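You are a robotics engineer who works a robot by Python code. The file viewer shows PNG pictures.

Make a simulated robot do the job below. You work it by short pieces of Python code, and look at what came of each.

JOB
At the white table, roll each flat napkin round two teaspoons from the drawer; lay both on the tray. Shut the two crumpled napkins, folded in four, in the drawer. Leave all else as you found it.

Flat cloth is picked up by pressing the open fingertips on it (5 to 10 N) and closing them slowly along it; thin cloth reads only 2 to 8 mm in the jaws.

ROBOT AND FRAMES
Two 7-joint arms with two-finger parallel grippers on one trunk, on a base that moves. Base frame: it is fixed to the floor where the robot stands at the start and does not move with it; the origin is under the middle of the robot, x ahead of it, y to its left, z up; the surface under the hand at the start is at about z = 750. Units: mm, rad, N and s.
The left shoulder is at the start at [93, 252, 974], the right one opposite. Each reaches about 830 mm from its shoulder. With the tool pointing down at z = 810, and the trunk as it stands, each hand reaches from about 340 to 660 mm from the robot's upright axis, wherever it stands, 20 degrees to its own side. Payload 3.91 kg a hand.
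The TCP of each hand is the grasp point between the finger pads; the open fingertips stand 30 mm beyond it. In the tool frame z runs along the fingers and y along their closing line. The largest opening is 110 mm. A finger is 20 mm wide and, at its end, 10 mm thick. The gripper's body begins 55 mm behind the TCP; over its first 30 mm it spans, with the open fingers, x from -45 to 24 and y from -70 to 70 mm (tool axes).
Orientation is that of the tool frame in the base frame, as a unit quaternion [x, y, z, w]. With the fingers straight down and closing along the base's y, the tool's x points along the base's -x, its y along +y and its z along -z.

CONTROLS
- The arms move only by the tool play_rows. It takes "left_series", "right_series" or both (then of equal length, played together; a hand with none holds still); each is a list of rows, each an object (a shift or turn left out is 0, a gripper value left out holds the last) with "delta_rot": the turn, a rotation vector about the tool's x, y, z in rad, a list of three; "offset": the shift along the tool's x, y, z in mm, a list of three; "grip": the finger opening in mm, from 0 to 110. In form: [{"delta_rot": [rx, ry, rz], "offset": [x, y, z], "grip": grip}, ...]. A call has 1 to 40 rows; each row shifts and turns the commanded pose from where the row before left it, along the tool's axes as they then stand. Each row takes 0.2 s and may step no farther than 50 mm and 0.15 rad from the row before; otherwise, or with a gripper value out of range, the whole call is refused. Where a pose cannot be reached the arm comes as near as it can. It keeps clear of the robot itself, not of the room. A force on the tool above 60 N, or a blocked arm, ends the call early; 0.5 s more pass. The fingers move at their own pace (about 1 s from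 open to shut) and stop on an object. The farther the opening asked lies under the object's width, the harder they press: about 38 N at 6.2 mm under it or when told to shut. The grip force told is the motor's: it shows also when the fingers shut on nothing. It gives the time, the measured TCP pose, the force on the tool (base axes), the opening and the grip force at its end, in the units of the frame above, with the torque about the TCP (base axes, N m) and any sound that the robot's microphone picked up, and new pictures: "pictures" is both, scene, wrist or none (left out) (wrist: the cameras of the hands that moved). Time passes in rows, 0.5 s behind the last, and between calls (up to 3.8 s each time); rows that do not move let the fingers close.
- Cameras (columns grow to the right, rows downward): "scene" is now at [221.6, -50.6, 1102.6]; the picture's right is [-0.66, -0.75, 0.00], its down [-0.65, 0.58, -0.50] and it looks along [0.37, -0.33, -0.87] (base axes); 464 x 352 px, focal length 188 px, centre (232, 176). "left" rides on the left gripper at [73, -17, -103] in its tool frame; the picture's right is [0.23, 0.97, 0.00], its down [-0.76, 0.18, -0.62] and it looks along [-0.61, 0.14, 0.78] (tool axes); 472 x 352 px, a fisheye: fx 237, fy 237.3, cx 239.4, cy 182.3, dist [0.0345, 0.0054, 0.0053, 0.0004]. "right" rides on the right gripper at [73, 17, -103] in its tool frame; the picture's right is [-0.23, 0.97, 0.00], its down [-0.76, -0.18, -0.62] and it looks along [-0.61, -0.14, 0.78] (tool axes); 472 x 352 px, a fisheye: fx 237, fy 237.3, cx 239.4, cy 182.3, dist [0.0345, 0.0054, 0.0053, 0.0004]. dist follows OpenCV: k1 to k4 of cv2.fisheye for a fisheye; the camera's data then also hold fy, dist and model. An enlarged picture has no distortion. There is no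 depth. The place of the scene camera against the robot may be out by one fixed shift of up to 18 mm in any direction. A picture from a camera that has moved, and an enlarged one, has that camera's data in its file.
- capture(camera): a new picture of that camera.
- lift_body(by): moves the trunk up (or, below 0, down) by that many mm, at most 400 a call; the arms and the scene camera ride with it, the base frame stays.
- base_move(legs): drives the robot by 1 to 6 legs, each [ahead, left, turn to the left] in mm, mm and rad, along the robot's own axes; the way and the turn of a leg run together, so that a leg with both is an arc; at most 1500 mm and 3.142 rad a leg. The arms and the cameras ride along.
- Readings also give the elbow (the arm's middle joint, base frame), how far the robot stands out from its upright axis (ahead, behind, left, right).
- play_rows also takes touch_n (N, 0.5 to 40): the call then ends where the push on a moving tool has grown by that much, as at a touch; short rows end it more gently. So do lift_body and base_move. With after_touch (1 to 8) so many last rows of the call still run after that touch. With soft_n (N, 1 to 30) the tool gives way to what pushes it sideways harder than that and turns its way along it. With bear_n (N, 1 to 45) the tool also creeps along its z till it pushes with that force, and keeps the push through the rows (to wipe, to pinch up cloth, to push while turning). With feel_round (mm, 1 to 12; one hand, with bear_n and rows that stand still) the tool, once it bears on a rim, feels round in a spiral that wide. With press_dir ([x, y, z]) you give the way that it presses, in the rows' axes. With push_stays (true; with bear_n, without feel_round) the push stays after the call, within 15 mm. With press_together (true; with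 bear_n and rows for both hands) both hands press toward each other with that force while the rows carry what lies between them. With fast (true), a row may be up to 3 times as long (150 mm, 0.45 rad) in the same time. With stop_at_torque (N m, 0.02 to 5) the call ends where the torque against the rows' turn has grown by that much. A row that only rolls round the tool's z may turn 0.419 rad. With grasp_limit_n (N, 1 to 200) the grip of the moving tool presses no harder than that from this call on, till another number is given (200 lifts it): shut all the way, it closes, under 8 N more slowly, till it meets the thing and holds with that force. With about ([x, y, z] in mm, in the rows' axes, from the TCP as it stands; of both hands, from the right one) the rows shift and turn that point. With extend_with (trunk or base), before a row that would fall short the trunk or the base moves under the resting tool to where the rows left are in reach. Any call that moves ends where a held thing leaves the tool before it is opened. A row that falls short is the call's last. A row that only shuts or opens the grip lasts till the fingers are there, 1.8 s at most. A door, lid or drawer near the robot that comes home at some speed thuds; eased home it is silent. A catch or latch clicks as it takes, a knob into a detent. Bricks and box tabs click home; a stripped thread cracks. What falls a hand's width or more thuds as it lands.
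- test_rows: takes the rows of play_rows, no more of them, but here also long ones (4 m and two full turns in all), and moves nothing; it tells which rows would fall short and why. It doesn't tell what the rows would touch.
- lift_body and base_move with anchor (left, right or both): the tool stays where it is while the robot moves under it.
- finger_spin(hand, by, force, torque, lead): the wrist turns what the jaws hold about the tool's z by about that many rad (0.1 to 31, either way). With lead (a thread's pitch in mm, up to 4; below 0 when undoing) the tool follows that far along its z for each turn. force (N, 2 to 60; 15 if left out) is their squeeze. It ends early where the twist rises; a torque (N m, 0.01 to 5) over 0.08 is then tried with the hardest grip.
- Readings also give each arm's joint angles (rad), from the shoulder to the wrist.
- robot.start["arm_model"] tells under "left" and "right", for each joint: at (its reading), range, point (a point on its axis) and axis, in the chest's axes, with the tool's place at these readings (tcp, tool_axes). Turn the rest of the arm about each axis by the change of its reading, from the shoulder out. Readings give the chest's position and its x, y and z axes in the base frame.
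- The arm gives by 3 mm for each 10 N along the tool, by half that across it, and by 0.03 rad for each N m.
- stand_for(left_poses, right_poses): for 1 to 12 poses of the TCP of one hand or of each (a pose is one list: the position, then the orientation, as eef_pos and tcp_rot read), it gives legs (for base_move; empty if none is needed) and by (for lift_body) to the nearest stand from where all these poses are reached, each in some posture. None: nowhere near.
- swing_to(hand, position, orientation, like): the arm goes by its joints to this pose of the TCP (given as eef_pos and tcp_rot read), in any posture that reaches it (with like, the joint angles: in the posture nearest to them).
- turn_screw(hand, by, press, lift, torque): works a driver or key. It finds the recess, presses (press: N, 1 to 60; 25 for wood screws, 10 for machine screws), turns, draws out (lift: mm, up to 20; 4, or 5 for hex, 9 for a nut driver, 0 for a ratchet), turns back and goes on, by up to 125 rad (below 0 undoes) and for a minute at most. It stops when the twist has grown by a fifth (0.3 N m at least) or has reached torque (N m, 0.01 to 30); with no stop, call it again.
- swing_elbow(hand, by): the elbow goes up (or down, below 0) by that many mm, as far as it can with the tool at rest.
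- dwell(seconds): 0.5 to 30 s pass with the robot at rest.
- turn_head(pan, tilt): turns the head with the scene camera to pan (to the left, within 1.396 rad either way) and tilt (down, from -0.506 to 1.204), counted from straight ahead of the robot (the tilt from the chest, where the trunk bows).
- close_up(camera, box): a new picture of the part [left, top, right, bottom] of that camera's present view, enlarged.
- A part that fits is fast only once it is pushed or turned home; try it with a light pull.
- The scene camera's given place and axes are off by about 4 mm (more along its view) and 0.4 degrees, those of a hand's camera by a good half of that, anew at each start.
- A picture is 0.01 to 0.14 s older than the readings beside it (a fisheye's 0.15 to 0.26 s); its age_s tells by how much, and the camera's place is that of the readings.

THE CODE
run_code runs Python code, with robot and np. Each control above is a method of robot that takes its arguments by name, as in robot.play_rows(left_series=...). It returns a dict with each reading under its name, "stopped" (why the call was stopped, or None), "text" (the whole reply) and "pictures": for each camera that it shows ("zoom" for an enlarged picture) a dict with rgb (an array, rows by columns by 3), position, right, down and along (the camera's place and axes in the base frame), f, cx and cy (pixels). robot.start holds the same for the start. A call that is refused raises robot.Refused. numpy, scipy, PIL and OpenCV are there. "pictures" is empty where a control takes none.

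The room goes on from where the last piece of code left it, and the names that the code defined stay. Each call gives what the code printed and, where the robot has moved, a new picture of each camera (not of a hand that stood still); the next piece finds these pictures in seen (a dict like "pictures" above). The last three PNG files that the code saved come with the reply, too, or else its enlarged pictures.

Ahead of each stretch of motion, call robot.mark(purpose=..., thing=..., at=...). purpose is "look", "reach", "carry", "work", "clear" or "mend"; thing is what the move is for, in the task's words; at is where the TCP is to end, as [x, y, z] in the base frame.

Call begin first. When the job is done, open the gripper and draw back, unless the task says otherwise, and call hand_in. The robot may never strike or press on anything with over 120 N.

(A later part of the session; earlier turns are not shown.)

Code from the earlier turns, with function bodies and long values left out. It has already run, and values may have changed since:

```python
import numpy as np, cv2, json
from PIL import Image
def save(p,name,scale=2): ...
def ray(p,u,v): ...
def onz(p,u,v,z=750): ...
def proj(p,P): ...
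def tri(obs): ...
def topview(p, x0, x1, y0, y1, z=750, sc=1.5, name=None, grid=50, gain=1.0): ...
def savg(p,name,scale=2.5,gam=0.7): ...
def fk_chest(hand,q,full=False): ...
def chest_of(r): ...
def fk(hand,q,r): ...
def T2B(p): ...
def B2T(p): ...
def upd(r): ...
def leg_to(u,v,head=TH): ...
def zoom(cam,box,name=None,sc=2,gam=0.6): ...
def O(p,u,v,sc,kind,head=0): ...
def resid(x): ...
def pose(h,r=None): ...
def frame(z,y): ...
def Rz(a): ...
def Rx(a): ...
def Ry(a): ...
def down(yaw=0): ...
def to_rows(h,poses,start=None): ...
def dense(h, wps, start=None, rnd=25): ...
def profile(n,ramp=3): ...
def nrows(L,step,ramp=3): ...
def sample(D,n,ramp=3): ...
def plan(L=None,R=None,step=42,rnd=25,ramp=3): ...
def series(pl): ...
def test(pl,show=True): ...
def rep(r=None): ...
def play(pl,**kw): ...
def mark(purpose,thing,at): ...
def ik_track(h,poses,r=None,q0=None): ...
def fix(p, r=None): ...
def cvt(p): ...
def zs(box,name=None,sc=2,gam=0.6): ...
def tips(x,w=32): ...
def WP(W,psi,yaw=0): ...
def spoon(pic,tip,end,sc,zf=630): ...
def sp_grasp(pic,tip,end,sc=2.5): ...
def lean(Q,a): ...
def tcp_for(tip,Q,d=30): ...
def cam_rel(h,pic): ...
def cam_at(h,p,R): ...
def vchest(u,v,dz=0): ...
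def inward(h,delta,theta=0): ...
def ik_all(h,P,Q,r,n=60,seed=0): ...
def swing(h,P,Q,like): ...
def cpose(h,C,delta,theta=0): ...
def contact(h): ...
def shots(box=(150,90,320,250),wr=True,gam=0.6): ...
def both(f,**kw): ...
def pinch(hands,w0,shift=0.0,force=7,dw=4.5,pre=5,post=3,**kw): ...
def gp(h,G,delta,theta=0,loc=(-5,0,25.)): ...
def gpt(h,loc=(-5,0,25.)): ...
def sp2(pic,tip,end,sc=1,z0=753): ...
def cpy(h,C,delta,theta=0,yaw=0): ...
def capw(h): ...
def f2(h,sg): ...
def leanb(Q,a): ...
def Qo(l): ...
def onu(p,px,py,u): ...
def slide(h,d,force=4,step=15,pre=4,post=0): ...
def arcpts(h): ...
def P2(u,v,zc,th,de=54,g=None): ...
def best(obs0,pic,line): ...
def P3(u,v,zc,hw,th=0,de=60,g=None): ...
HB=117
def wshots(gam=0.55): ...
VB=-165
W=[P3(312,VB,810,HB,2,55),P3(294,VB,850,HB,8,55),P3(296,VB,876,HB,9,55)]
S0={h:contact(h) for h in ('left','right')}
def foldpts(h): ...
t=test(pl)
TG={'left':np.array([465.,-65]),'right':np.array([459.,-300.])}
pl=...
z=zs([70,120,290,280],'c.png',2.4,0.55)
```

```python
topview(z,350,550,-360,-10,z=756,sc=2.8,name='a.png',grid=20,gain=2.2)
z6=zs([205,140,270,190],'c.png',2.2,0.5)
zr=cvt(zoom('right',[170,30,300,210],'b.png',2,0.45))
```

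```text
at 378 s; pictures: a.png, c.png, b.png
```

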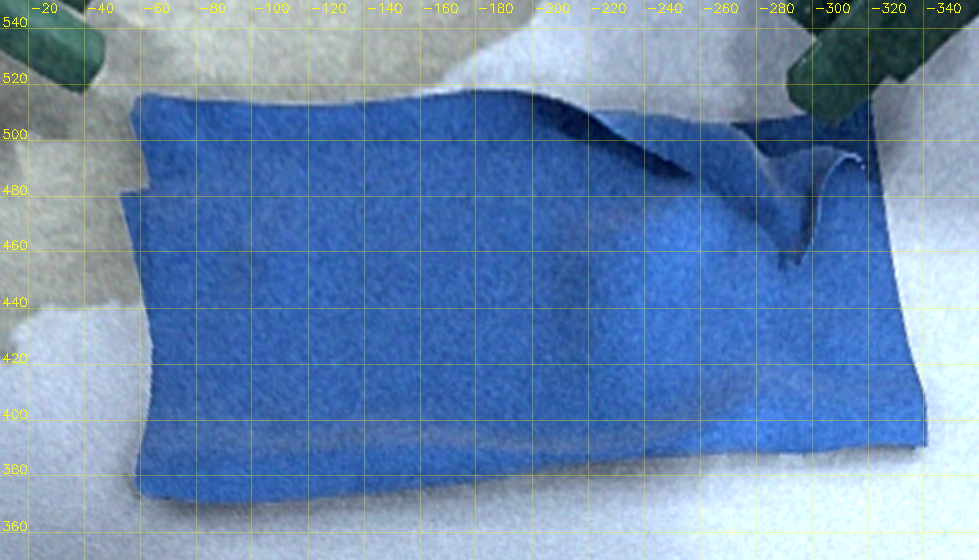

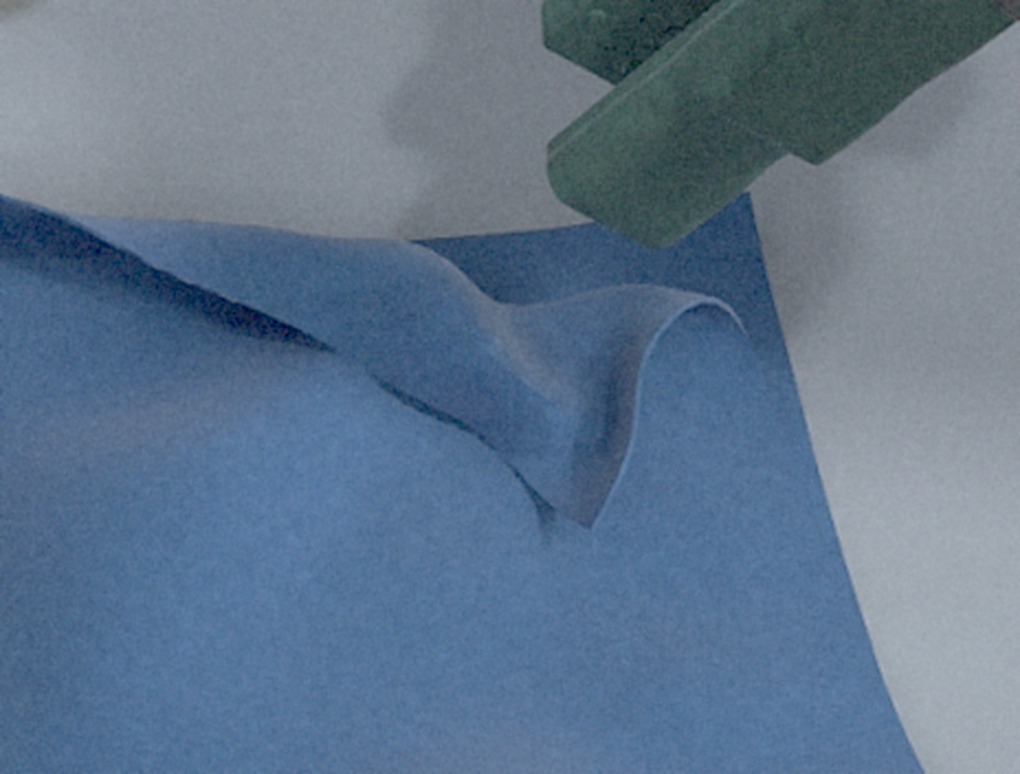

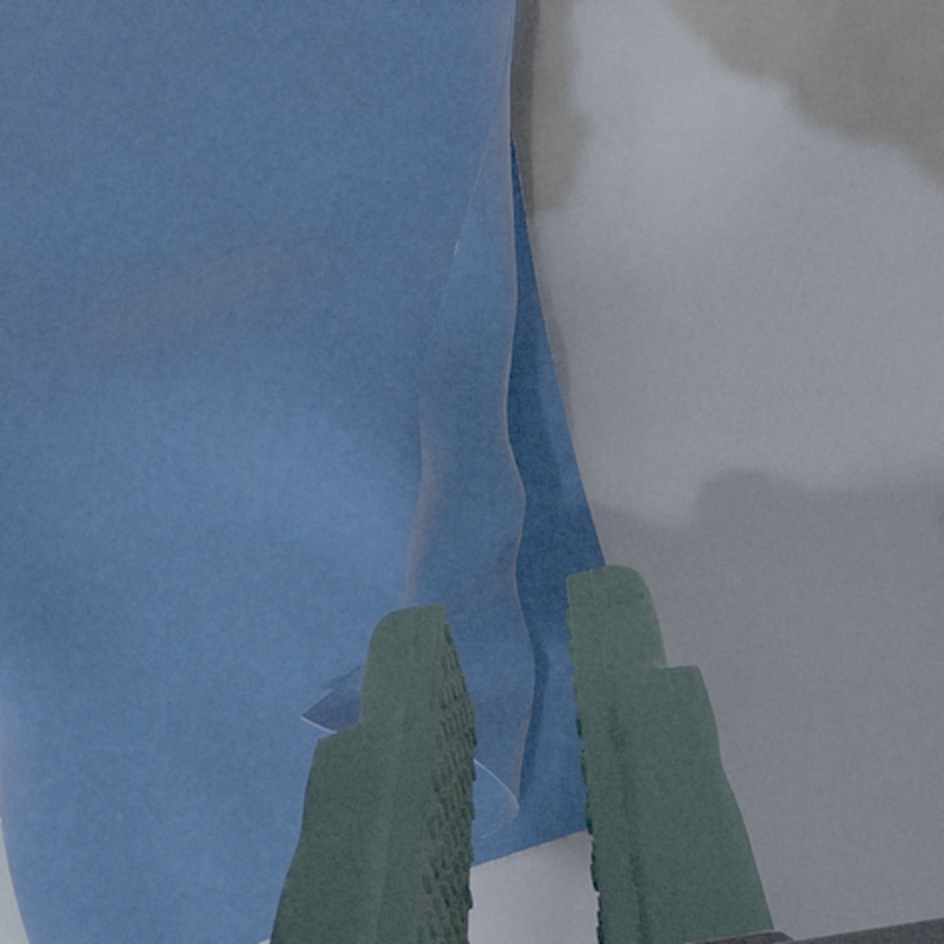

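```python
mark('mend','blue napkin corner',cpose('right',(530,-303,775),55)[0])
pl=plan(L=[(*cpose('left',(505,-77,778),52),20)],
        R=[(*cpose('right',(450,-294,790),55),0),(*cpose('right',(433,-288,778),55),0),(*cpose('right',(433,-288,759.5),55),0)],step=16,rnd=10)
play(pl)
pl=plan(R=[(*cpose('right',(490,-296,759),55),0),(*cpose('right',(536,-304,758.5),55),0),(*cpose('right',(540,-304,785),55),20)],step=11,rnd=6)
play(pl); rep()
z=zs([90,110,290,250],'c.png',2.4,0.55); wshots()
topview(z,360,560,-360,-10,z=756,sc=2.8,name='a.png',grid=20,gain=2.2);
```

```text
t 383.3 stopped None
left [504.5 -66.5 808. ] z [ 0.   -0.61 -0.79] y [-1.   -0.01  0.  ] F [0.1 1.1 0.3] open 19.8 gf 0.2 q [ 1.86  1.01 -1.16  1.83 -1.25  1.26 -0.83] elb [265. 241. 916.]
right [ 539.8 -313.   814.8] z [-0.    0.57 -0.82] y [ 1.  0. -0.] F [-0.1  0.2 -0.1] open 20.0 gf 0.0 q [ 2.25  0.55 -1.63  1.64 -1.22  1.   -0.59] elb [ 371. -679.  983.]
>> right joints allow a turn about the tool's z of: [4.363, -2.443]
at 383 s; pictures: scene, right, left, c.png, b.png, a.png
```

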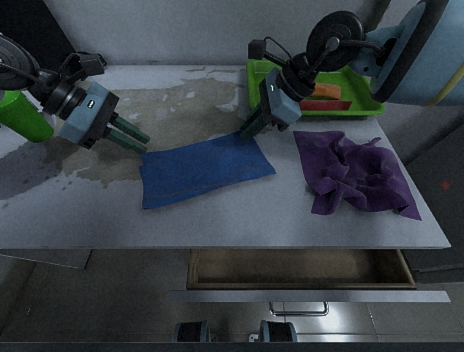

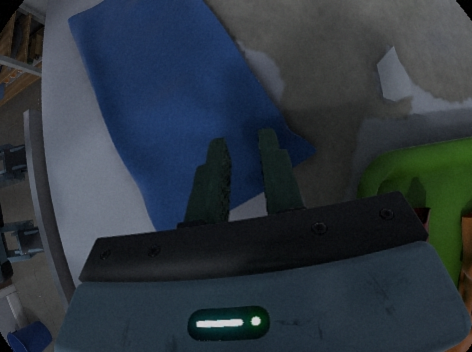

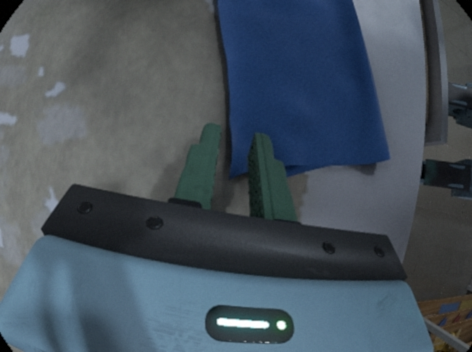

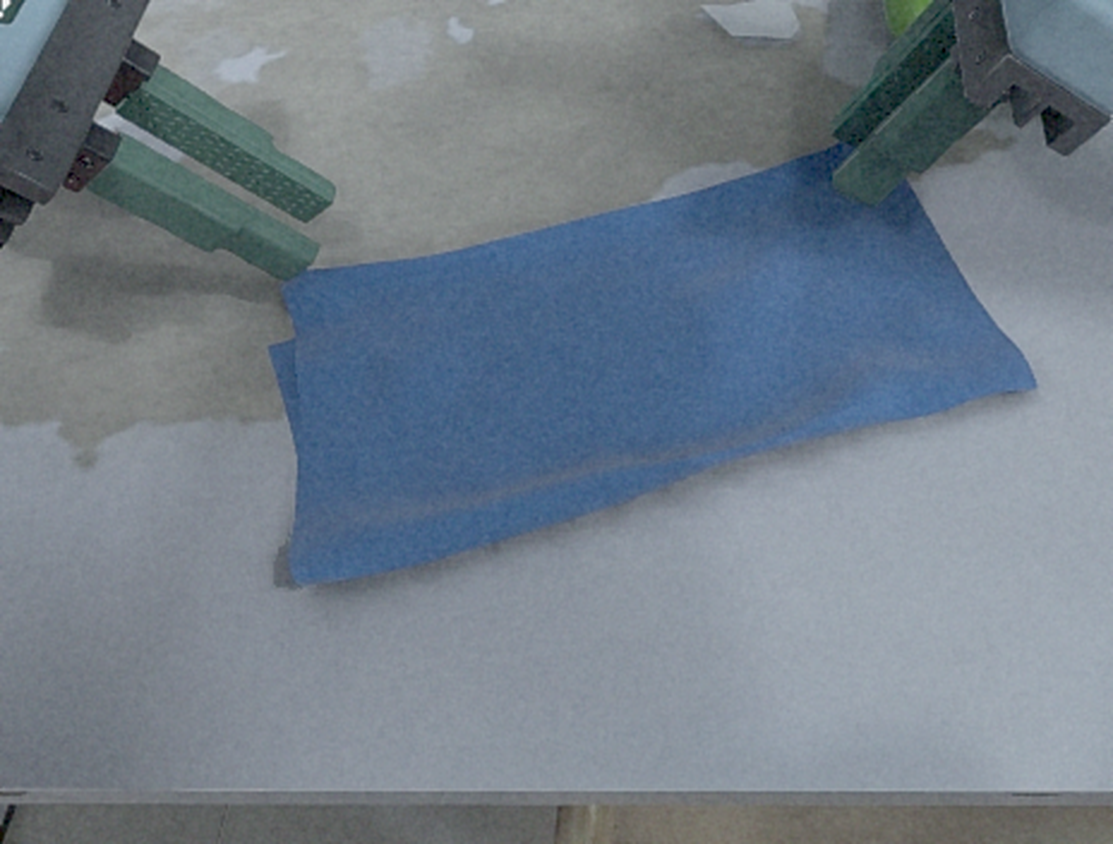

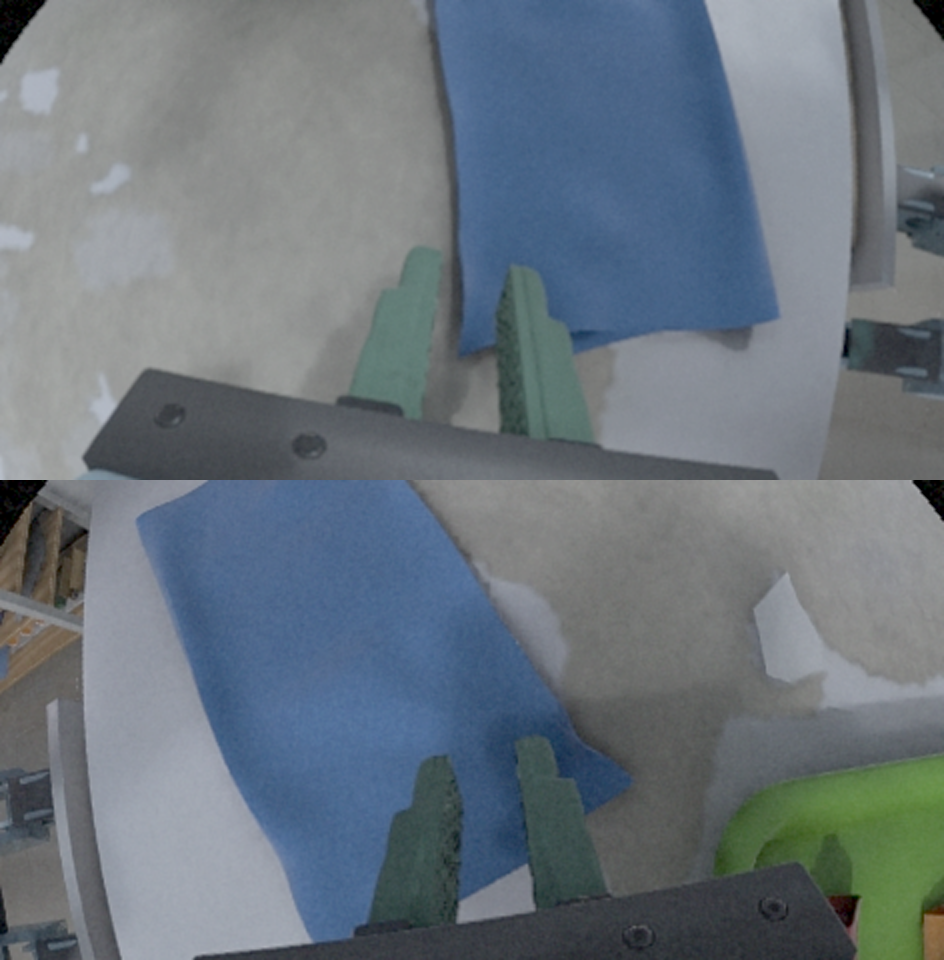

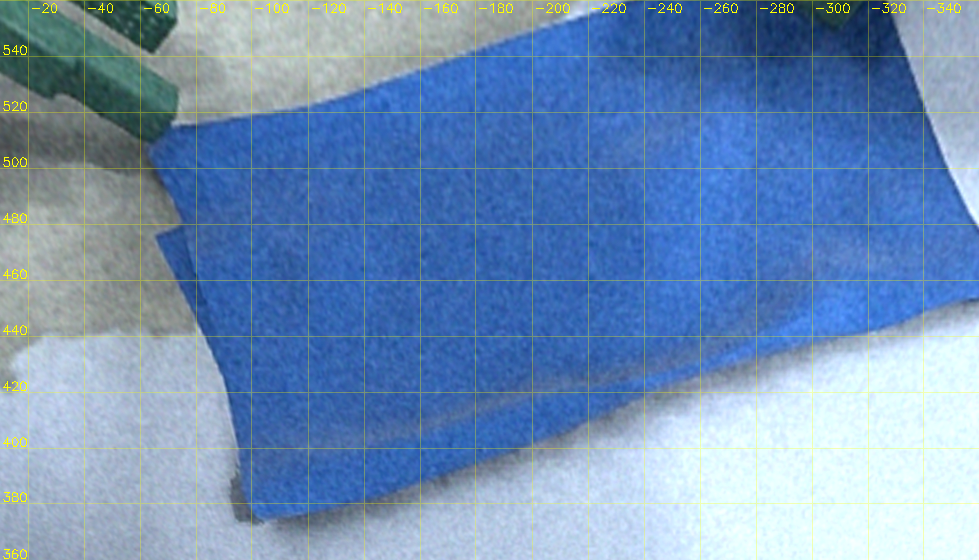

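```python
topview(z,360,620,-390,-40,z=756,sc=2.8,name='a.png',grid=20,gain=2.2)
wl=cvt(zoom('left',[170,60,340,220])); wr=cvt(zoom('right',[170,60,360,220],'c.png',2,0.45))
a=topview(wl,450,560,-150,-40,z=755,sc=5,grid=10,gain=1.7); b=topview(wr,510,620,-350,-240,z=755,sc=5,grid=10,gain=2.3)
Image.fromarray(np.hstack([a,b])).save('b.png')
```

```text
at 383 s; pictures: a.png, c.png, b.png
```

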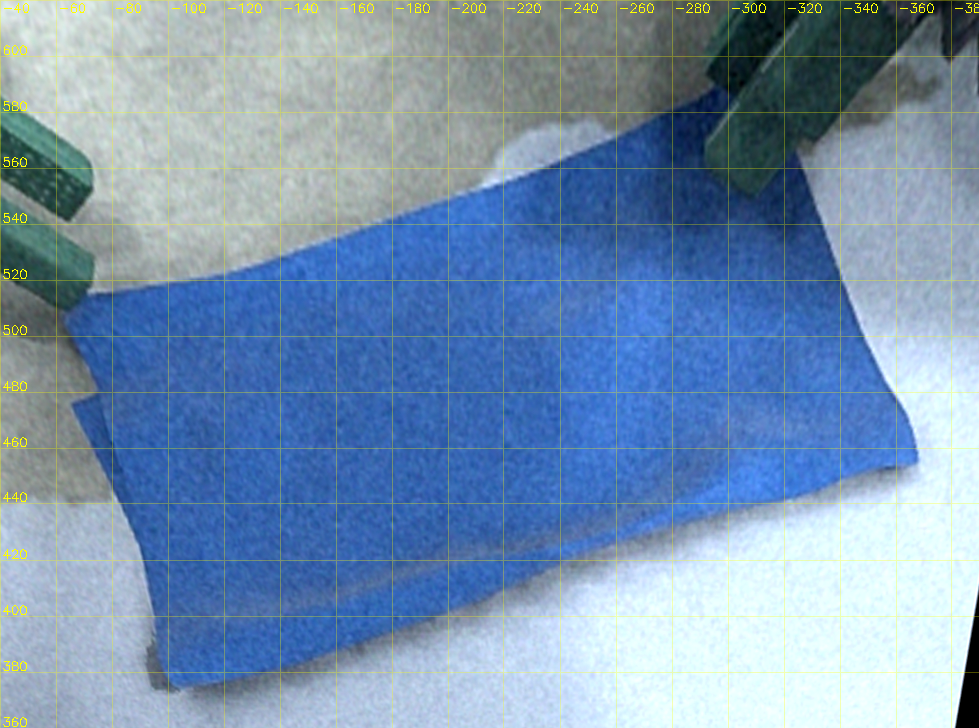

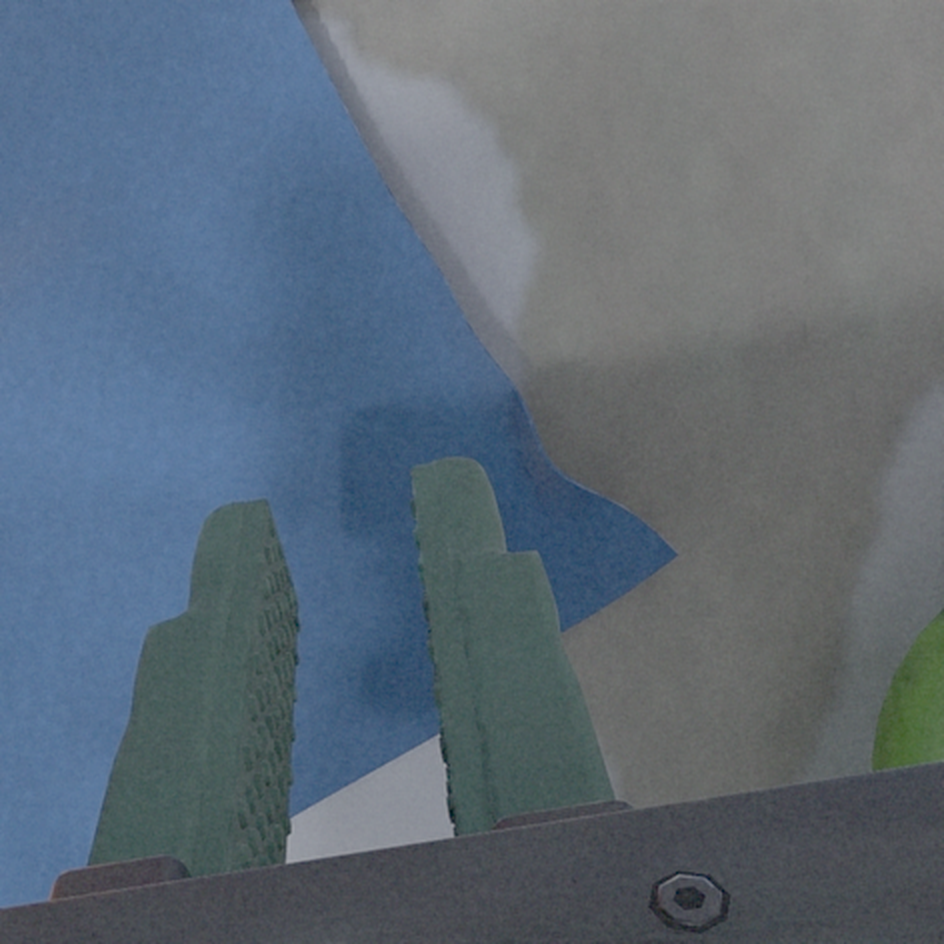

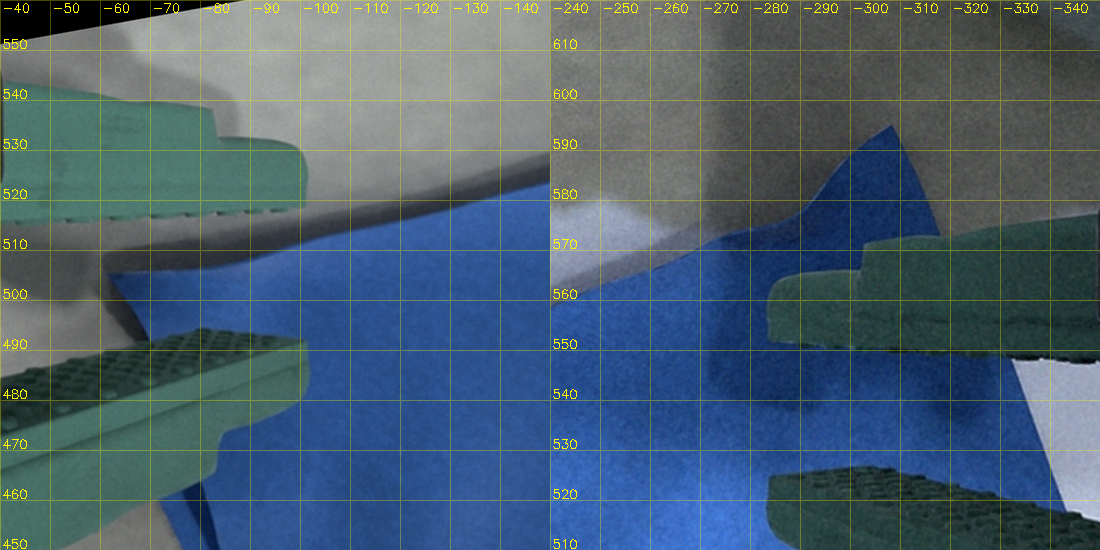

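```python
YW=np.radians(17); nn=np.array([np.cos(YW),np.sin(YW),0])
CL=np.array([499.5,-86,757.5]); CR=np.array([572.,-296,757.5])
mark('mend','blue napkin top corners',cpy('right',CR,60,0,YW)[0])
pl=plan(L=[(*cpy('left',CL+[0,0,14],56,0,YW),20),(*cpy('left',CL,56,0,YW),20)],R=[(*cpy('right',CR+[0,0,18],60,0,YW),20),(*cpy('right',CR,60,0,YW),20)],step=20,rnd=10)
assert 'every row' in test(pl)['text']
play(pl)
wl=cvt(zoom('left',[170,90,310,220],'a.png',1.6,0.55)); wr=cvt(zoom('right',[170,90,310,220],'b.png',1.6,0.45)); rep()
```

```text
every row is in reach
t 385.4 stopped None
left [498.  -77.7 787.4] z [ 0.16 -0.54 -0.83] y [-0.96 -0.29  0.  ] F [-0.2  0.9  0.4] open 19.8 gf 0.0 q [ 1.86  1.04 -1.22  1.99 -1.5   1.12 -0.4 ] elb [255. 248. 917.]
right [ 573.4 -301.5  788.5] z [-0.15  0.48 -0.87] y [ 0.96  0.29 -0.  ] F [0.1 0.  0.1] open 20.0 gf 0.1 q [ 2.19  0.36 -1.6   1.28 -1.14  1.24 -1.02] elb [ 392. -619.  966.]
>> left joints allow a turn about the tool's z of: [2.618, -3.316]
>> right joints allow a turn about the tool's z of: [4.538, -1.92]
at 385 s; pictures: scene, right, left, a.png, b.png
```

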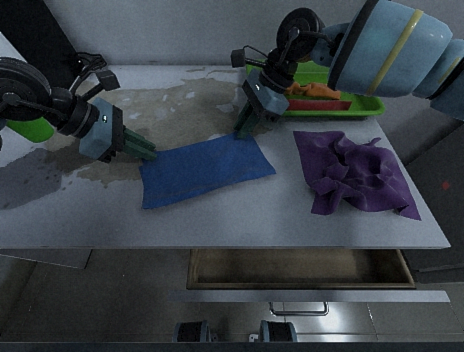

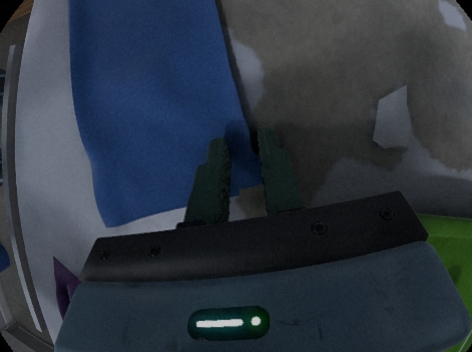

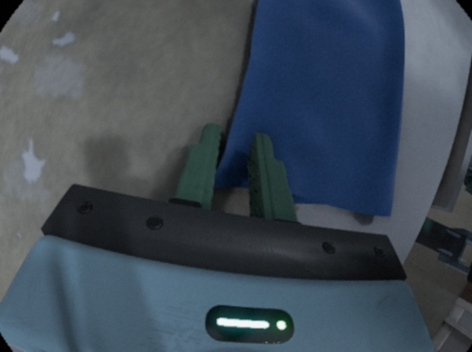

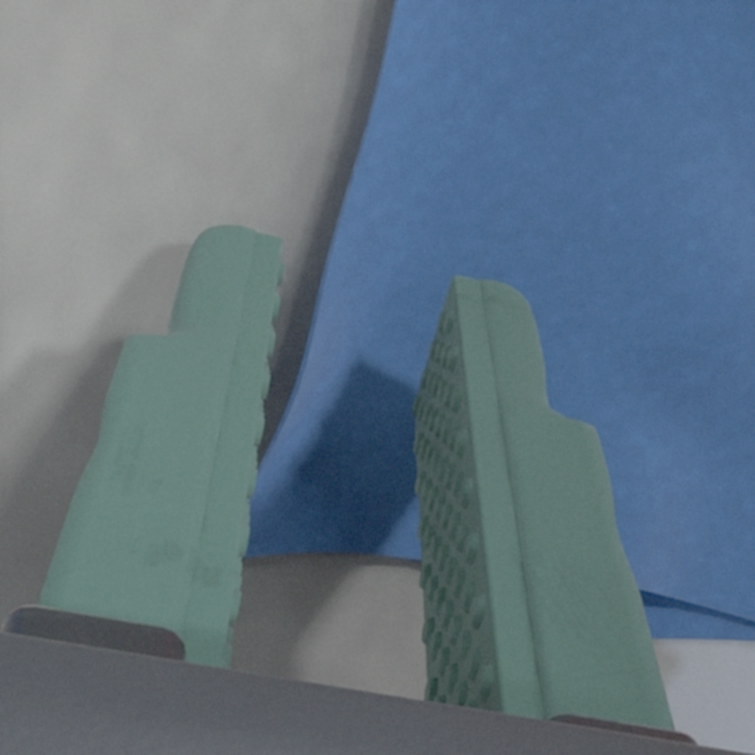

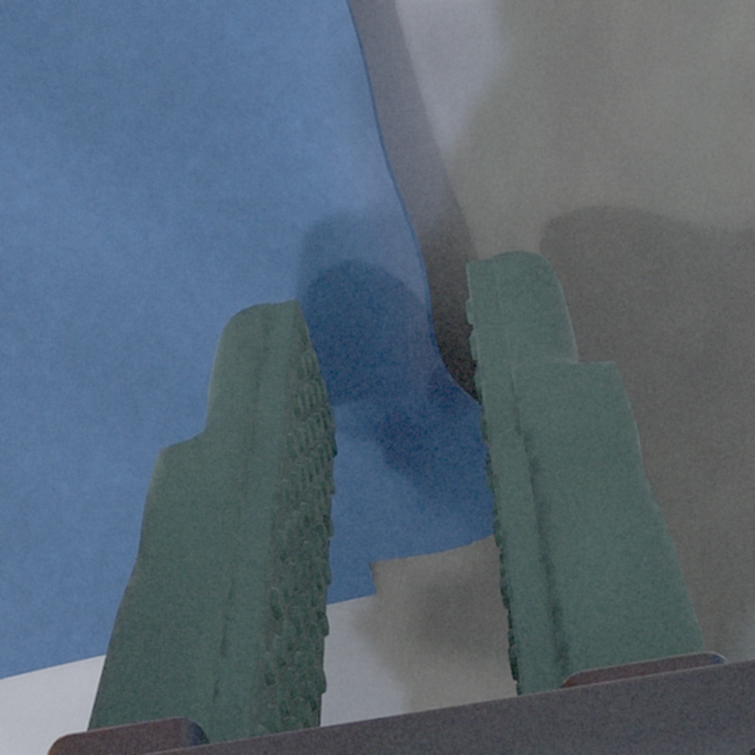

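```python
CR2=CR+6*nn
play(plan(R=[(*cpy('right',CR+[0,0,5],60,0,YW),20),(*cpy('right',CR2+[0,0,5],60,0,YW),20),(*cpy('right',CR2+[0,0,0.5],60,0,YW),20)],step=6,rnd=2,ramp=1))
pinch(['left','right'],20,shift={'left':-8*nn,'right':-8*nn},force=4,pre=4,dw=5,post=2); rep()
print(contact('left'),contact('right'))
wl=cvt(zoom('left',[170,90,310,220],'a.png',1.6,0.55)); wr=cvt(zoom('right',[170,90,310,220],'b.png',1.6,0.45))
z=zs([90,110,290,250],'c.png',2.4,0.55)
```

```text
t 388.7 stopped None
left [489.9 -80.6 785. ] z [ 0.17 -0.54 -0.83] y [-0.96 -0.29  0.  ] F [0.  1.1 5. ] open 1.6 gf 26.8 q [ 1.84  1.06 -1.22  2.02 -1.51  1.1  -0.39] elb [252. 250. 916.]
right [ 572.3 -303.1  785.6] z [-0.14  0.48 -0.86] y [0.96 0.29 0.01] F [0.2 0.4 3. ] open 1.8 gf 18.7 q [ 2.18  0.37 -1.59  1.3  -1.15  1.22 -1.02] elb [ 391. -623.  963.]
>> left joints allow a turn about the tool's z of: [2.618, -3.316]
>> right joints allow a turn about the tool's z of: [4.538, -1.92]
[492.4055125  -88.87992289 754.59342295] [ 570.69141631 -296.83352405  754.641442  ]
at 389 s; pictures: scene, right, left, a.png, b.png, c.png
```

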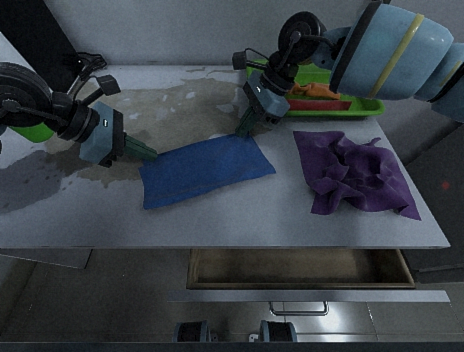

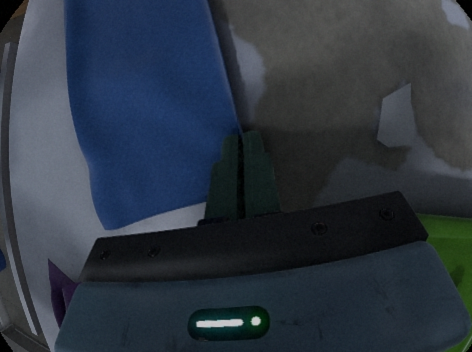

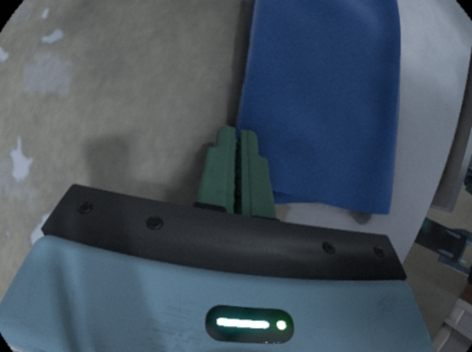

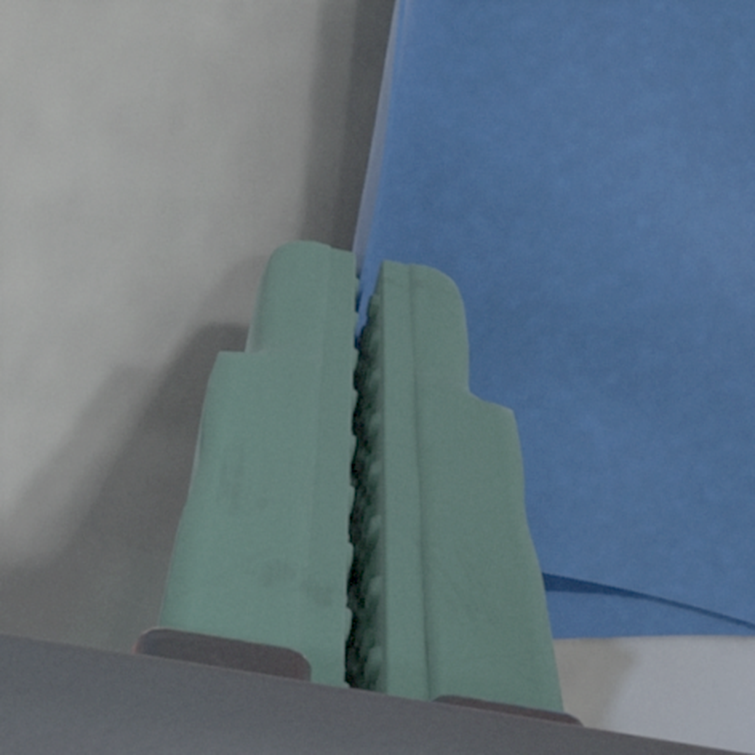

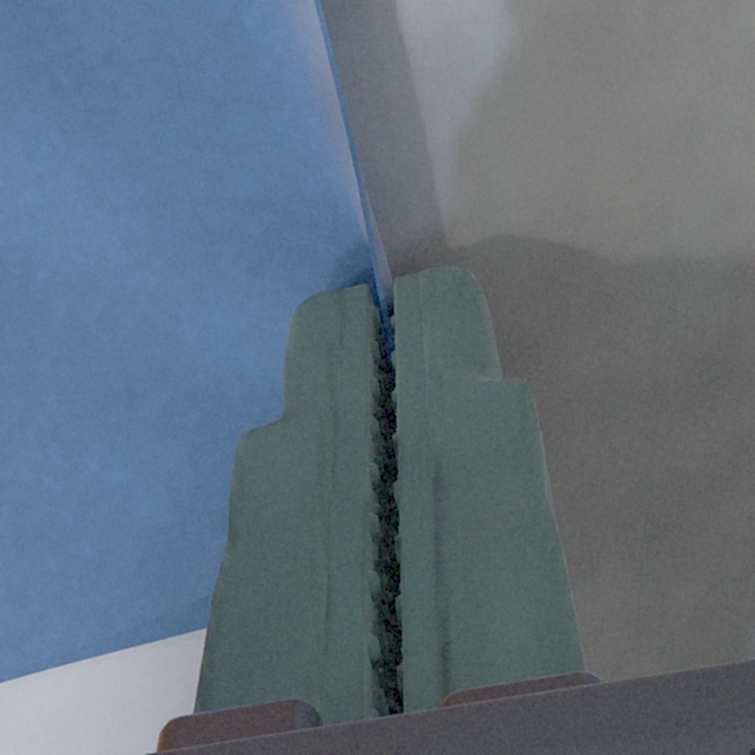

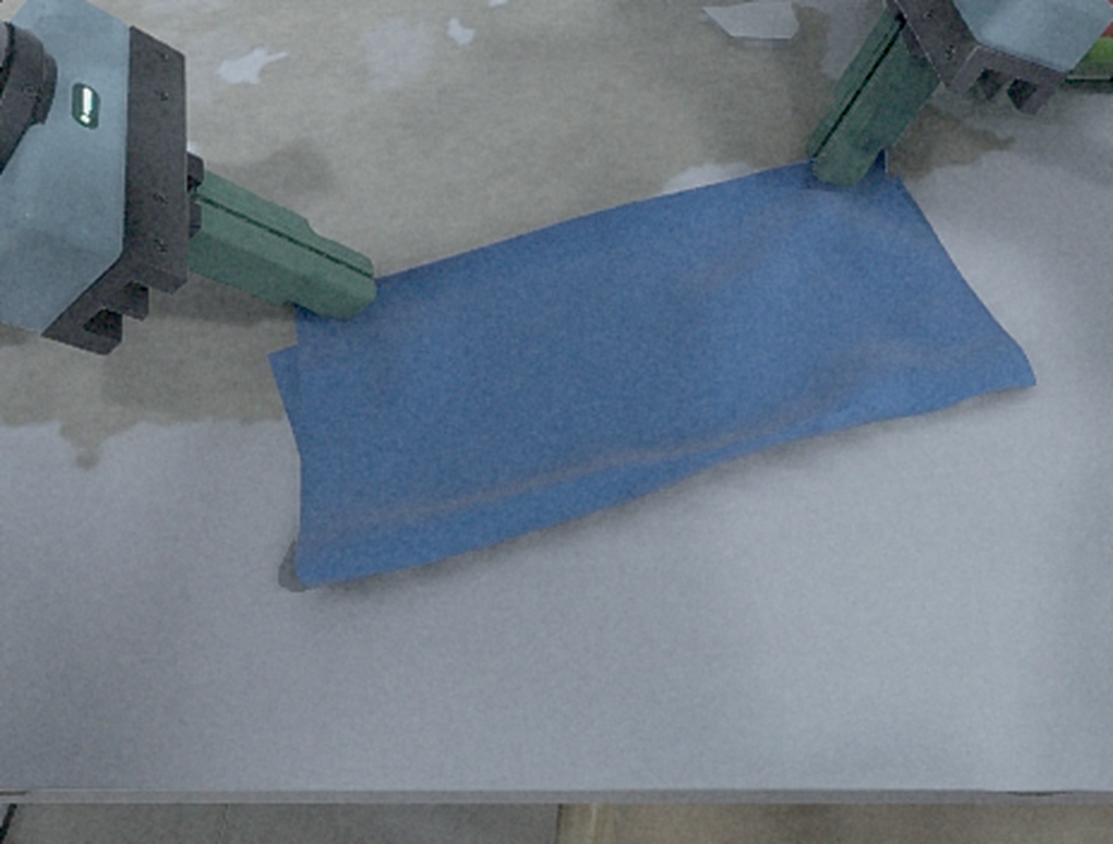

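```python
HB=110.5
def PY(u,v,zc,hw,yaw,th=0,de=56,dy=0,g=None):
    y=np.radians(yaw); t=np.array([-np.sin(y),np.cos(y),0])
    return lambda h,sg:(*cpy(h,np.array([u,v,zc])+sg*hw*t,de,th,np.radians(yaw+dy)),g)
W=[PY(522,-194,785,HB,20,0,58,-3),PY(480,-197,838,HB,17,2,57,-3),PY(410,-190,872,HB,10,4,56,-2),PY(340,-172,872,HB,2,6,55),PY(295,-162,868,HB,-2,8,55)]
pl=both(lambda h,sg:[w(h,sg) for w in W],step=22,rnd=20)
t=test(pl)
if 'every row' in t['text']:
    play(pl); rep(); print(contact('left'),contact('right'))
    z=zs([70,110,290,270],'c.png',2.4,0.55); wshots()
    wl=capw('left'); wr=capw('right')
    a=topview(wl,320,540,-360,-10,z=754,sc=2.4,grid=20,gain=1.8); b=topview(wr,320,540,-360,-10,z=754,sc=2.4,grid=20,gain=2.2)
    Image.fromarray(np.vstack([a,b])).save('a.png')
```

```text
every row is in reach
t 392.7 stopped None
left [303.3 -43.4 896.2] z [-0.13 -0.57 -0.81] y [-0.99  0.03  0.14] F [0.4 1.3 0.1] open 1.8 gf 15.0 q [ 1.96  1.43 -1.    2.42 -0.92  1.36 -0.54] elb [146. 300. 973.]
right [ 295.9 -281.8  897.2] z [-0.1   0.57 -0.81] y [ 0.99 -0.03 -0.15] F [-0.3  0.2  0. ] open 1.8 gf 18.9 q [ 2.53  0.62 -1.58  2.39 -1.28  0.88  0.28] elb [ 346. -697. 1064.]
>> left joints allow a turn about the tool's z of: [2.443, -3.491]
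>> right joints allow a turn about the tool's z of: [2.967, -1.222]
[298.74801467 -52.14831434 866.16032413] [ 291.71236898 -272.87561579  867.16785286]
at 393 s; pictures: scene, right, left, c.png, b.png, a.png
```

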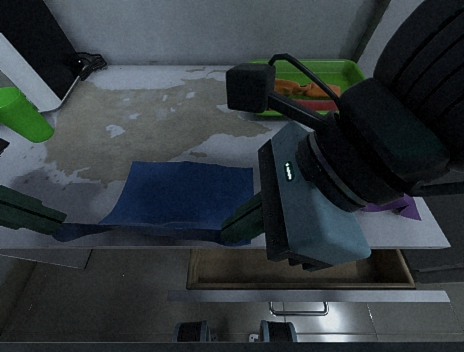

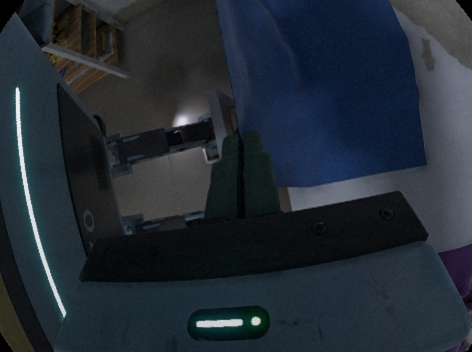

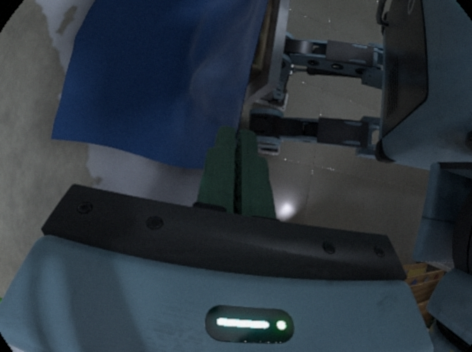

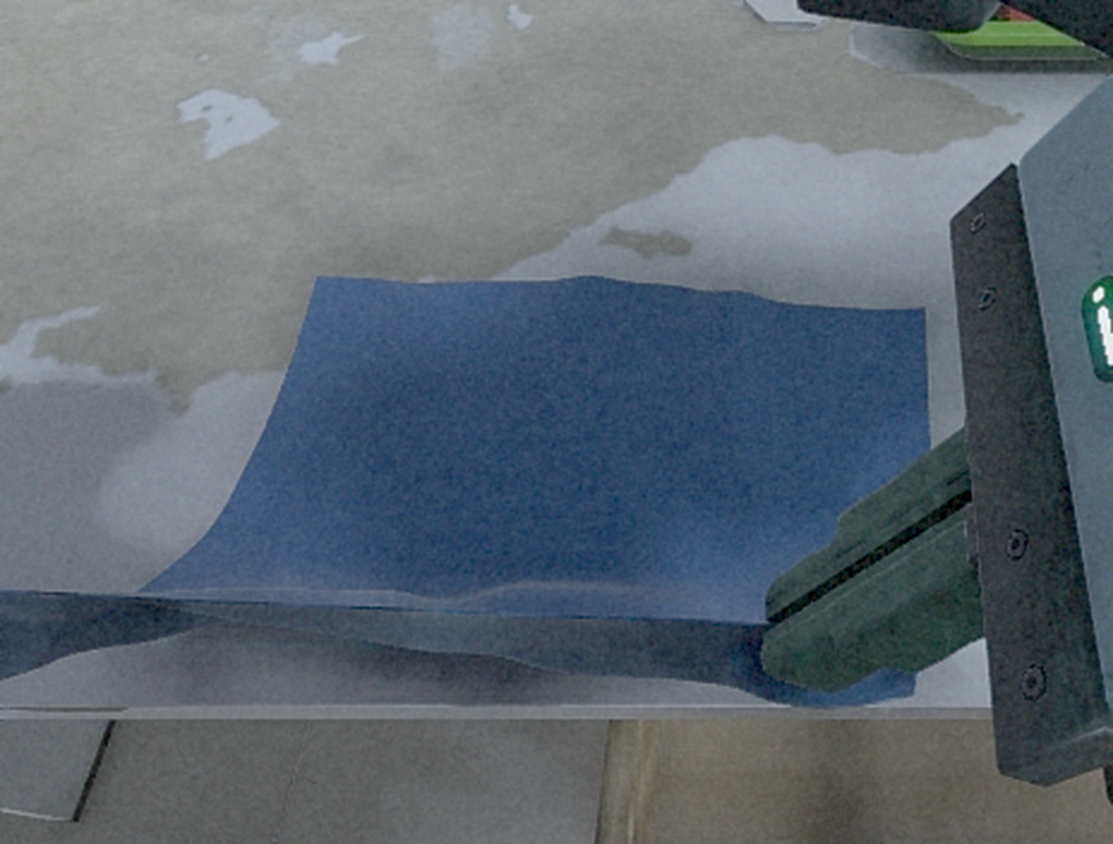

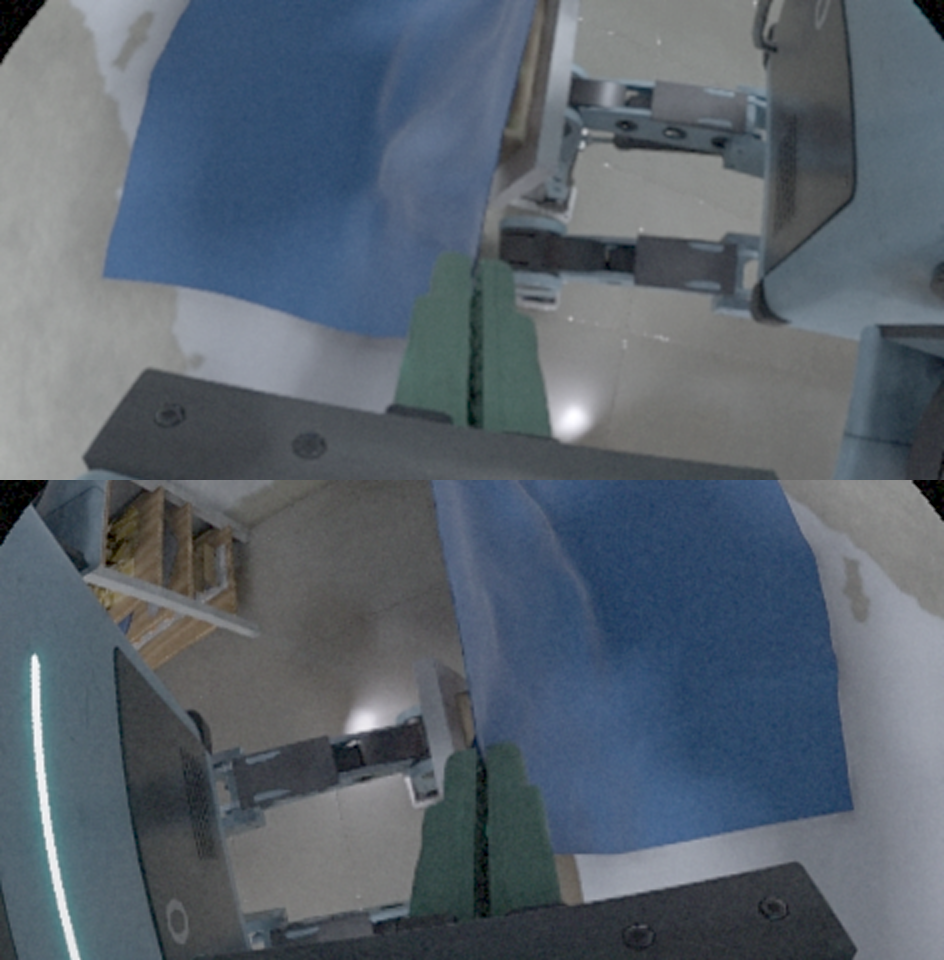

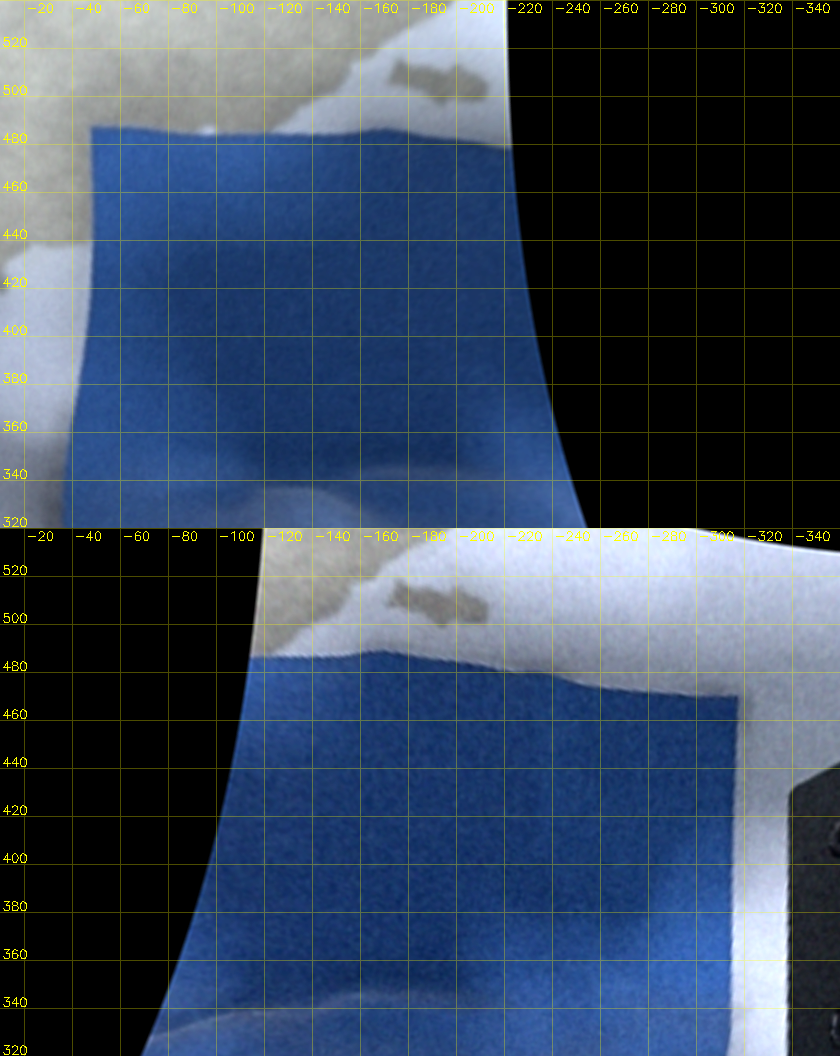

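```python
TG={'left':np.array([469.,-76.5]),'right':np.array([454.,-297.])}
S0={h:contact(h) for h in ('left','right')}
def foldpts(h,seq=((0.14,866,10,55),(0.45,842,14,54),(0.84,796,14,54),(1.0,766,5,54),(1.0,763,4,54)),yw=-4):
    out=[]
    for f,zc,th,de in seq:
        p=S0[h][:2]*(1-f)+TG[h]*f; p[1]=S0[h][1]+(TG[h][1]-S0[h][1])*min(1,f*1.3)
        out.append((*cpy(h,(p[0],p[1],zc),de,th,np.radians(yw)),None))
    return out
pl=both(lambda h,sg:foldpts(h,yw=-5),step=18,rnd=15)
t=test(pl)
if 'every row' in t['text']:
    play(pl); rep(); print(contact('left'),contact('right'))
    z=zs([70,120,290,280],'c.png',2.4,0.55); wshots()
    topview(z,320,520,-360,-10,z=757,sc=2.8,name='a.png',grid=20,gain=2.2)
```

```text
every row is in reach
t 396.4 stopped None
left [471.3 -67.8 793.3] z [-0.11 -0.58 -0.81] y [-0.99  0.09  0.07] F [-0.   1.4  0. ] open 1.8 gf 15.3 q [ 1.82  1.01 -1.15  1.88 -1.23  1.34 -0.85] elb [261. 242. 910.]
right [ 455.  -306.3  793.8] z [-0.    0.59 -0.81] y [ 0.99 -0.09 -0.07] F [-0.3  0.1  0. ] open 1.8 gf 19.0 q [ 2.26  0.65 -1.71  1.98 -1.4   0.84 -0.22] elb [ 353. -708.  982.]
>> left joints allow a turn about the tool's z of: [2.094, -4.014]
>> right joints allow a turn about the tool's z of: [4.363, -2.793]
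[468.27185852 -76.98672517 763.17828373] [ 453.7867544  -296.49512691  763.74925051]
at 396 s; pictures: scene, right, left, c.png, b.png, a.png
```

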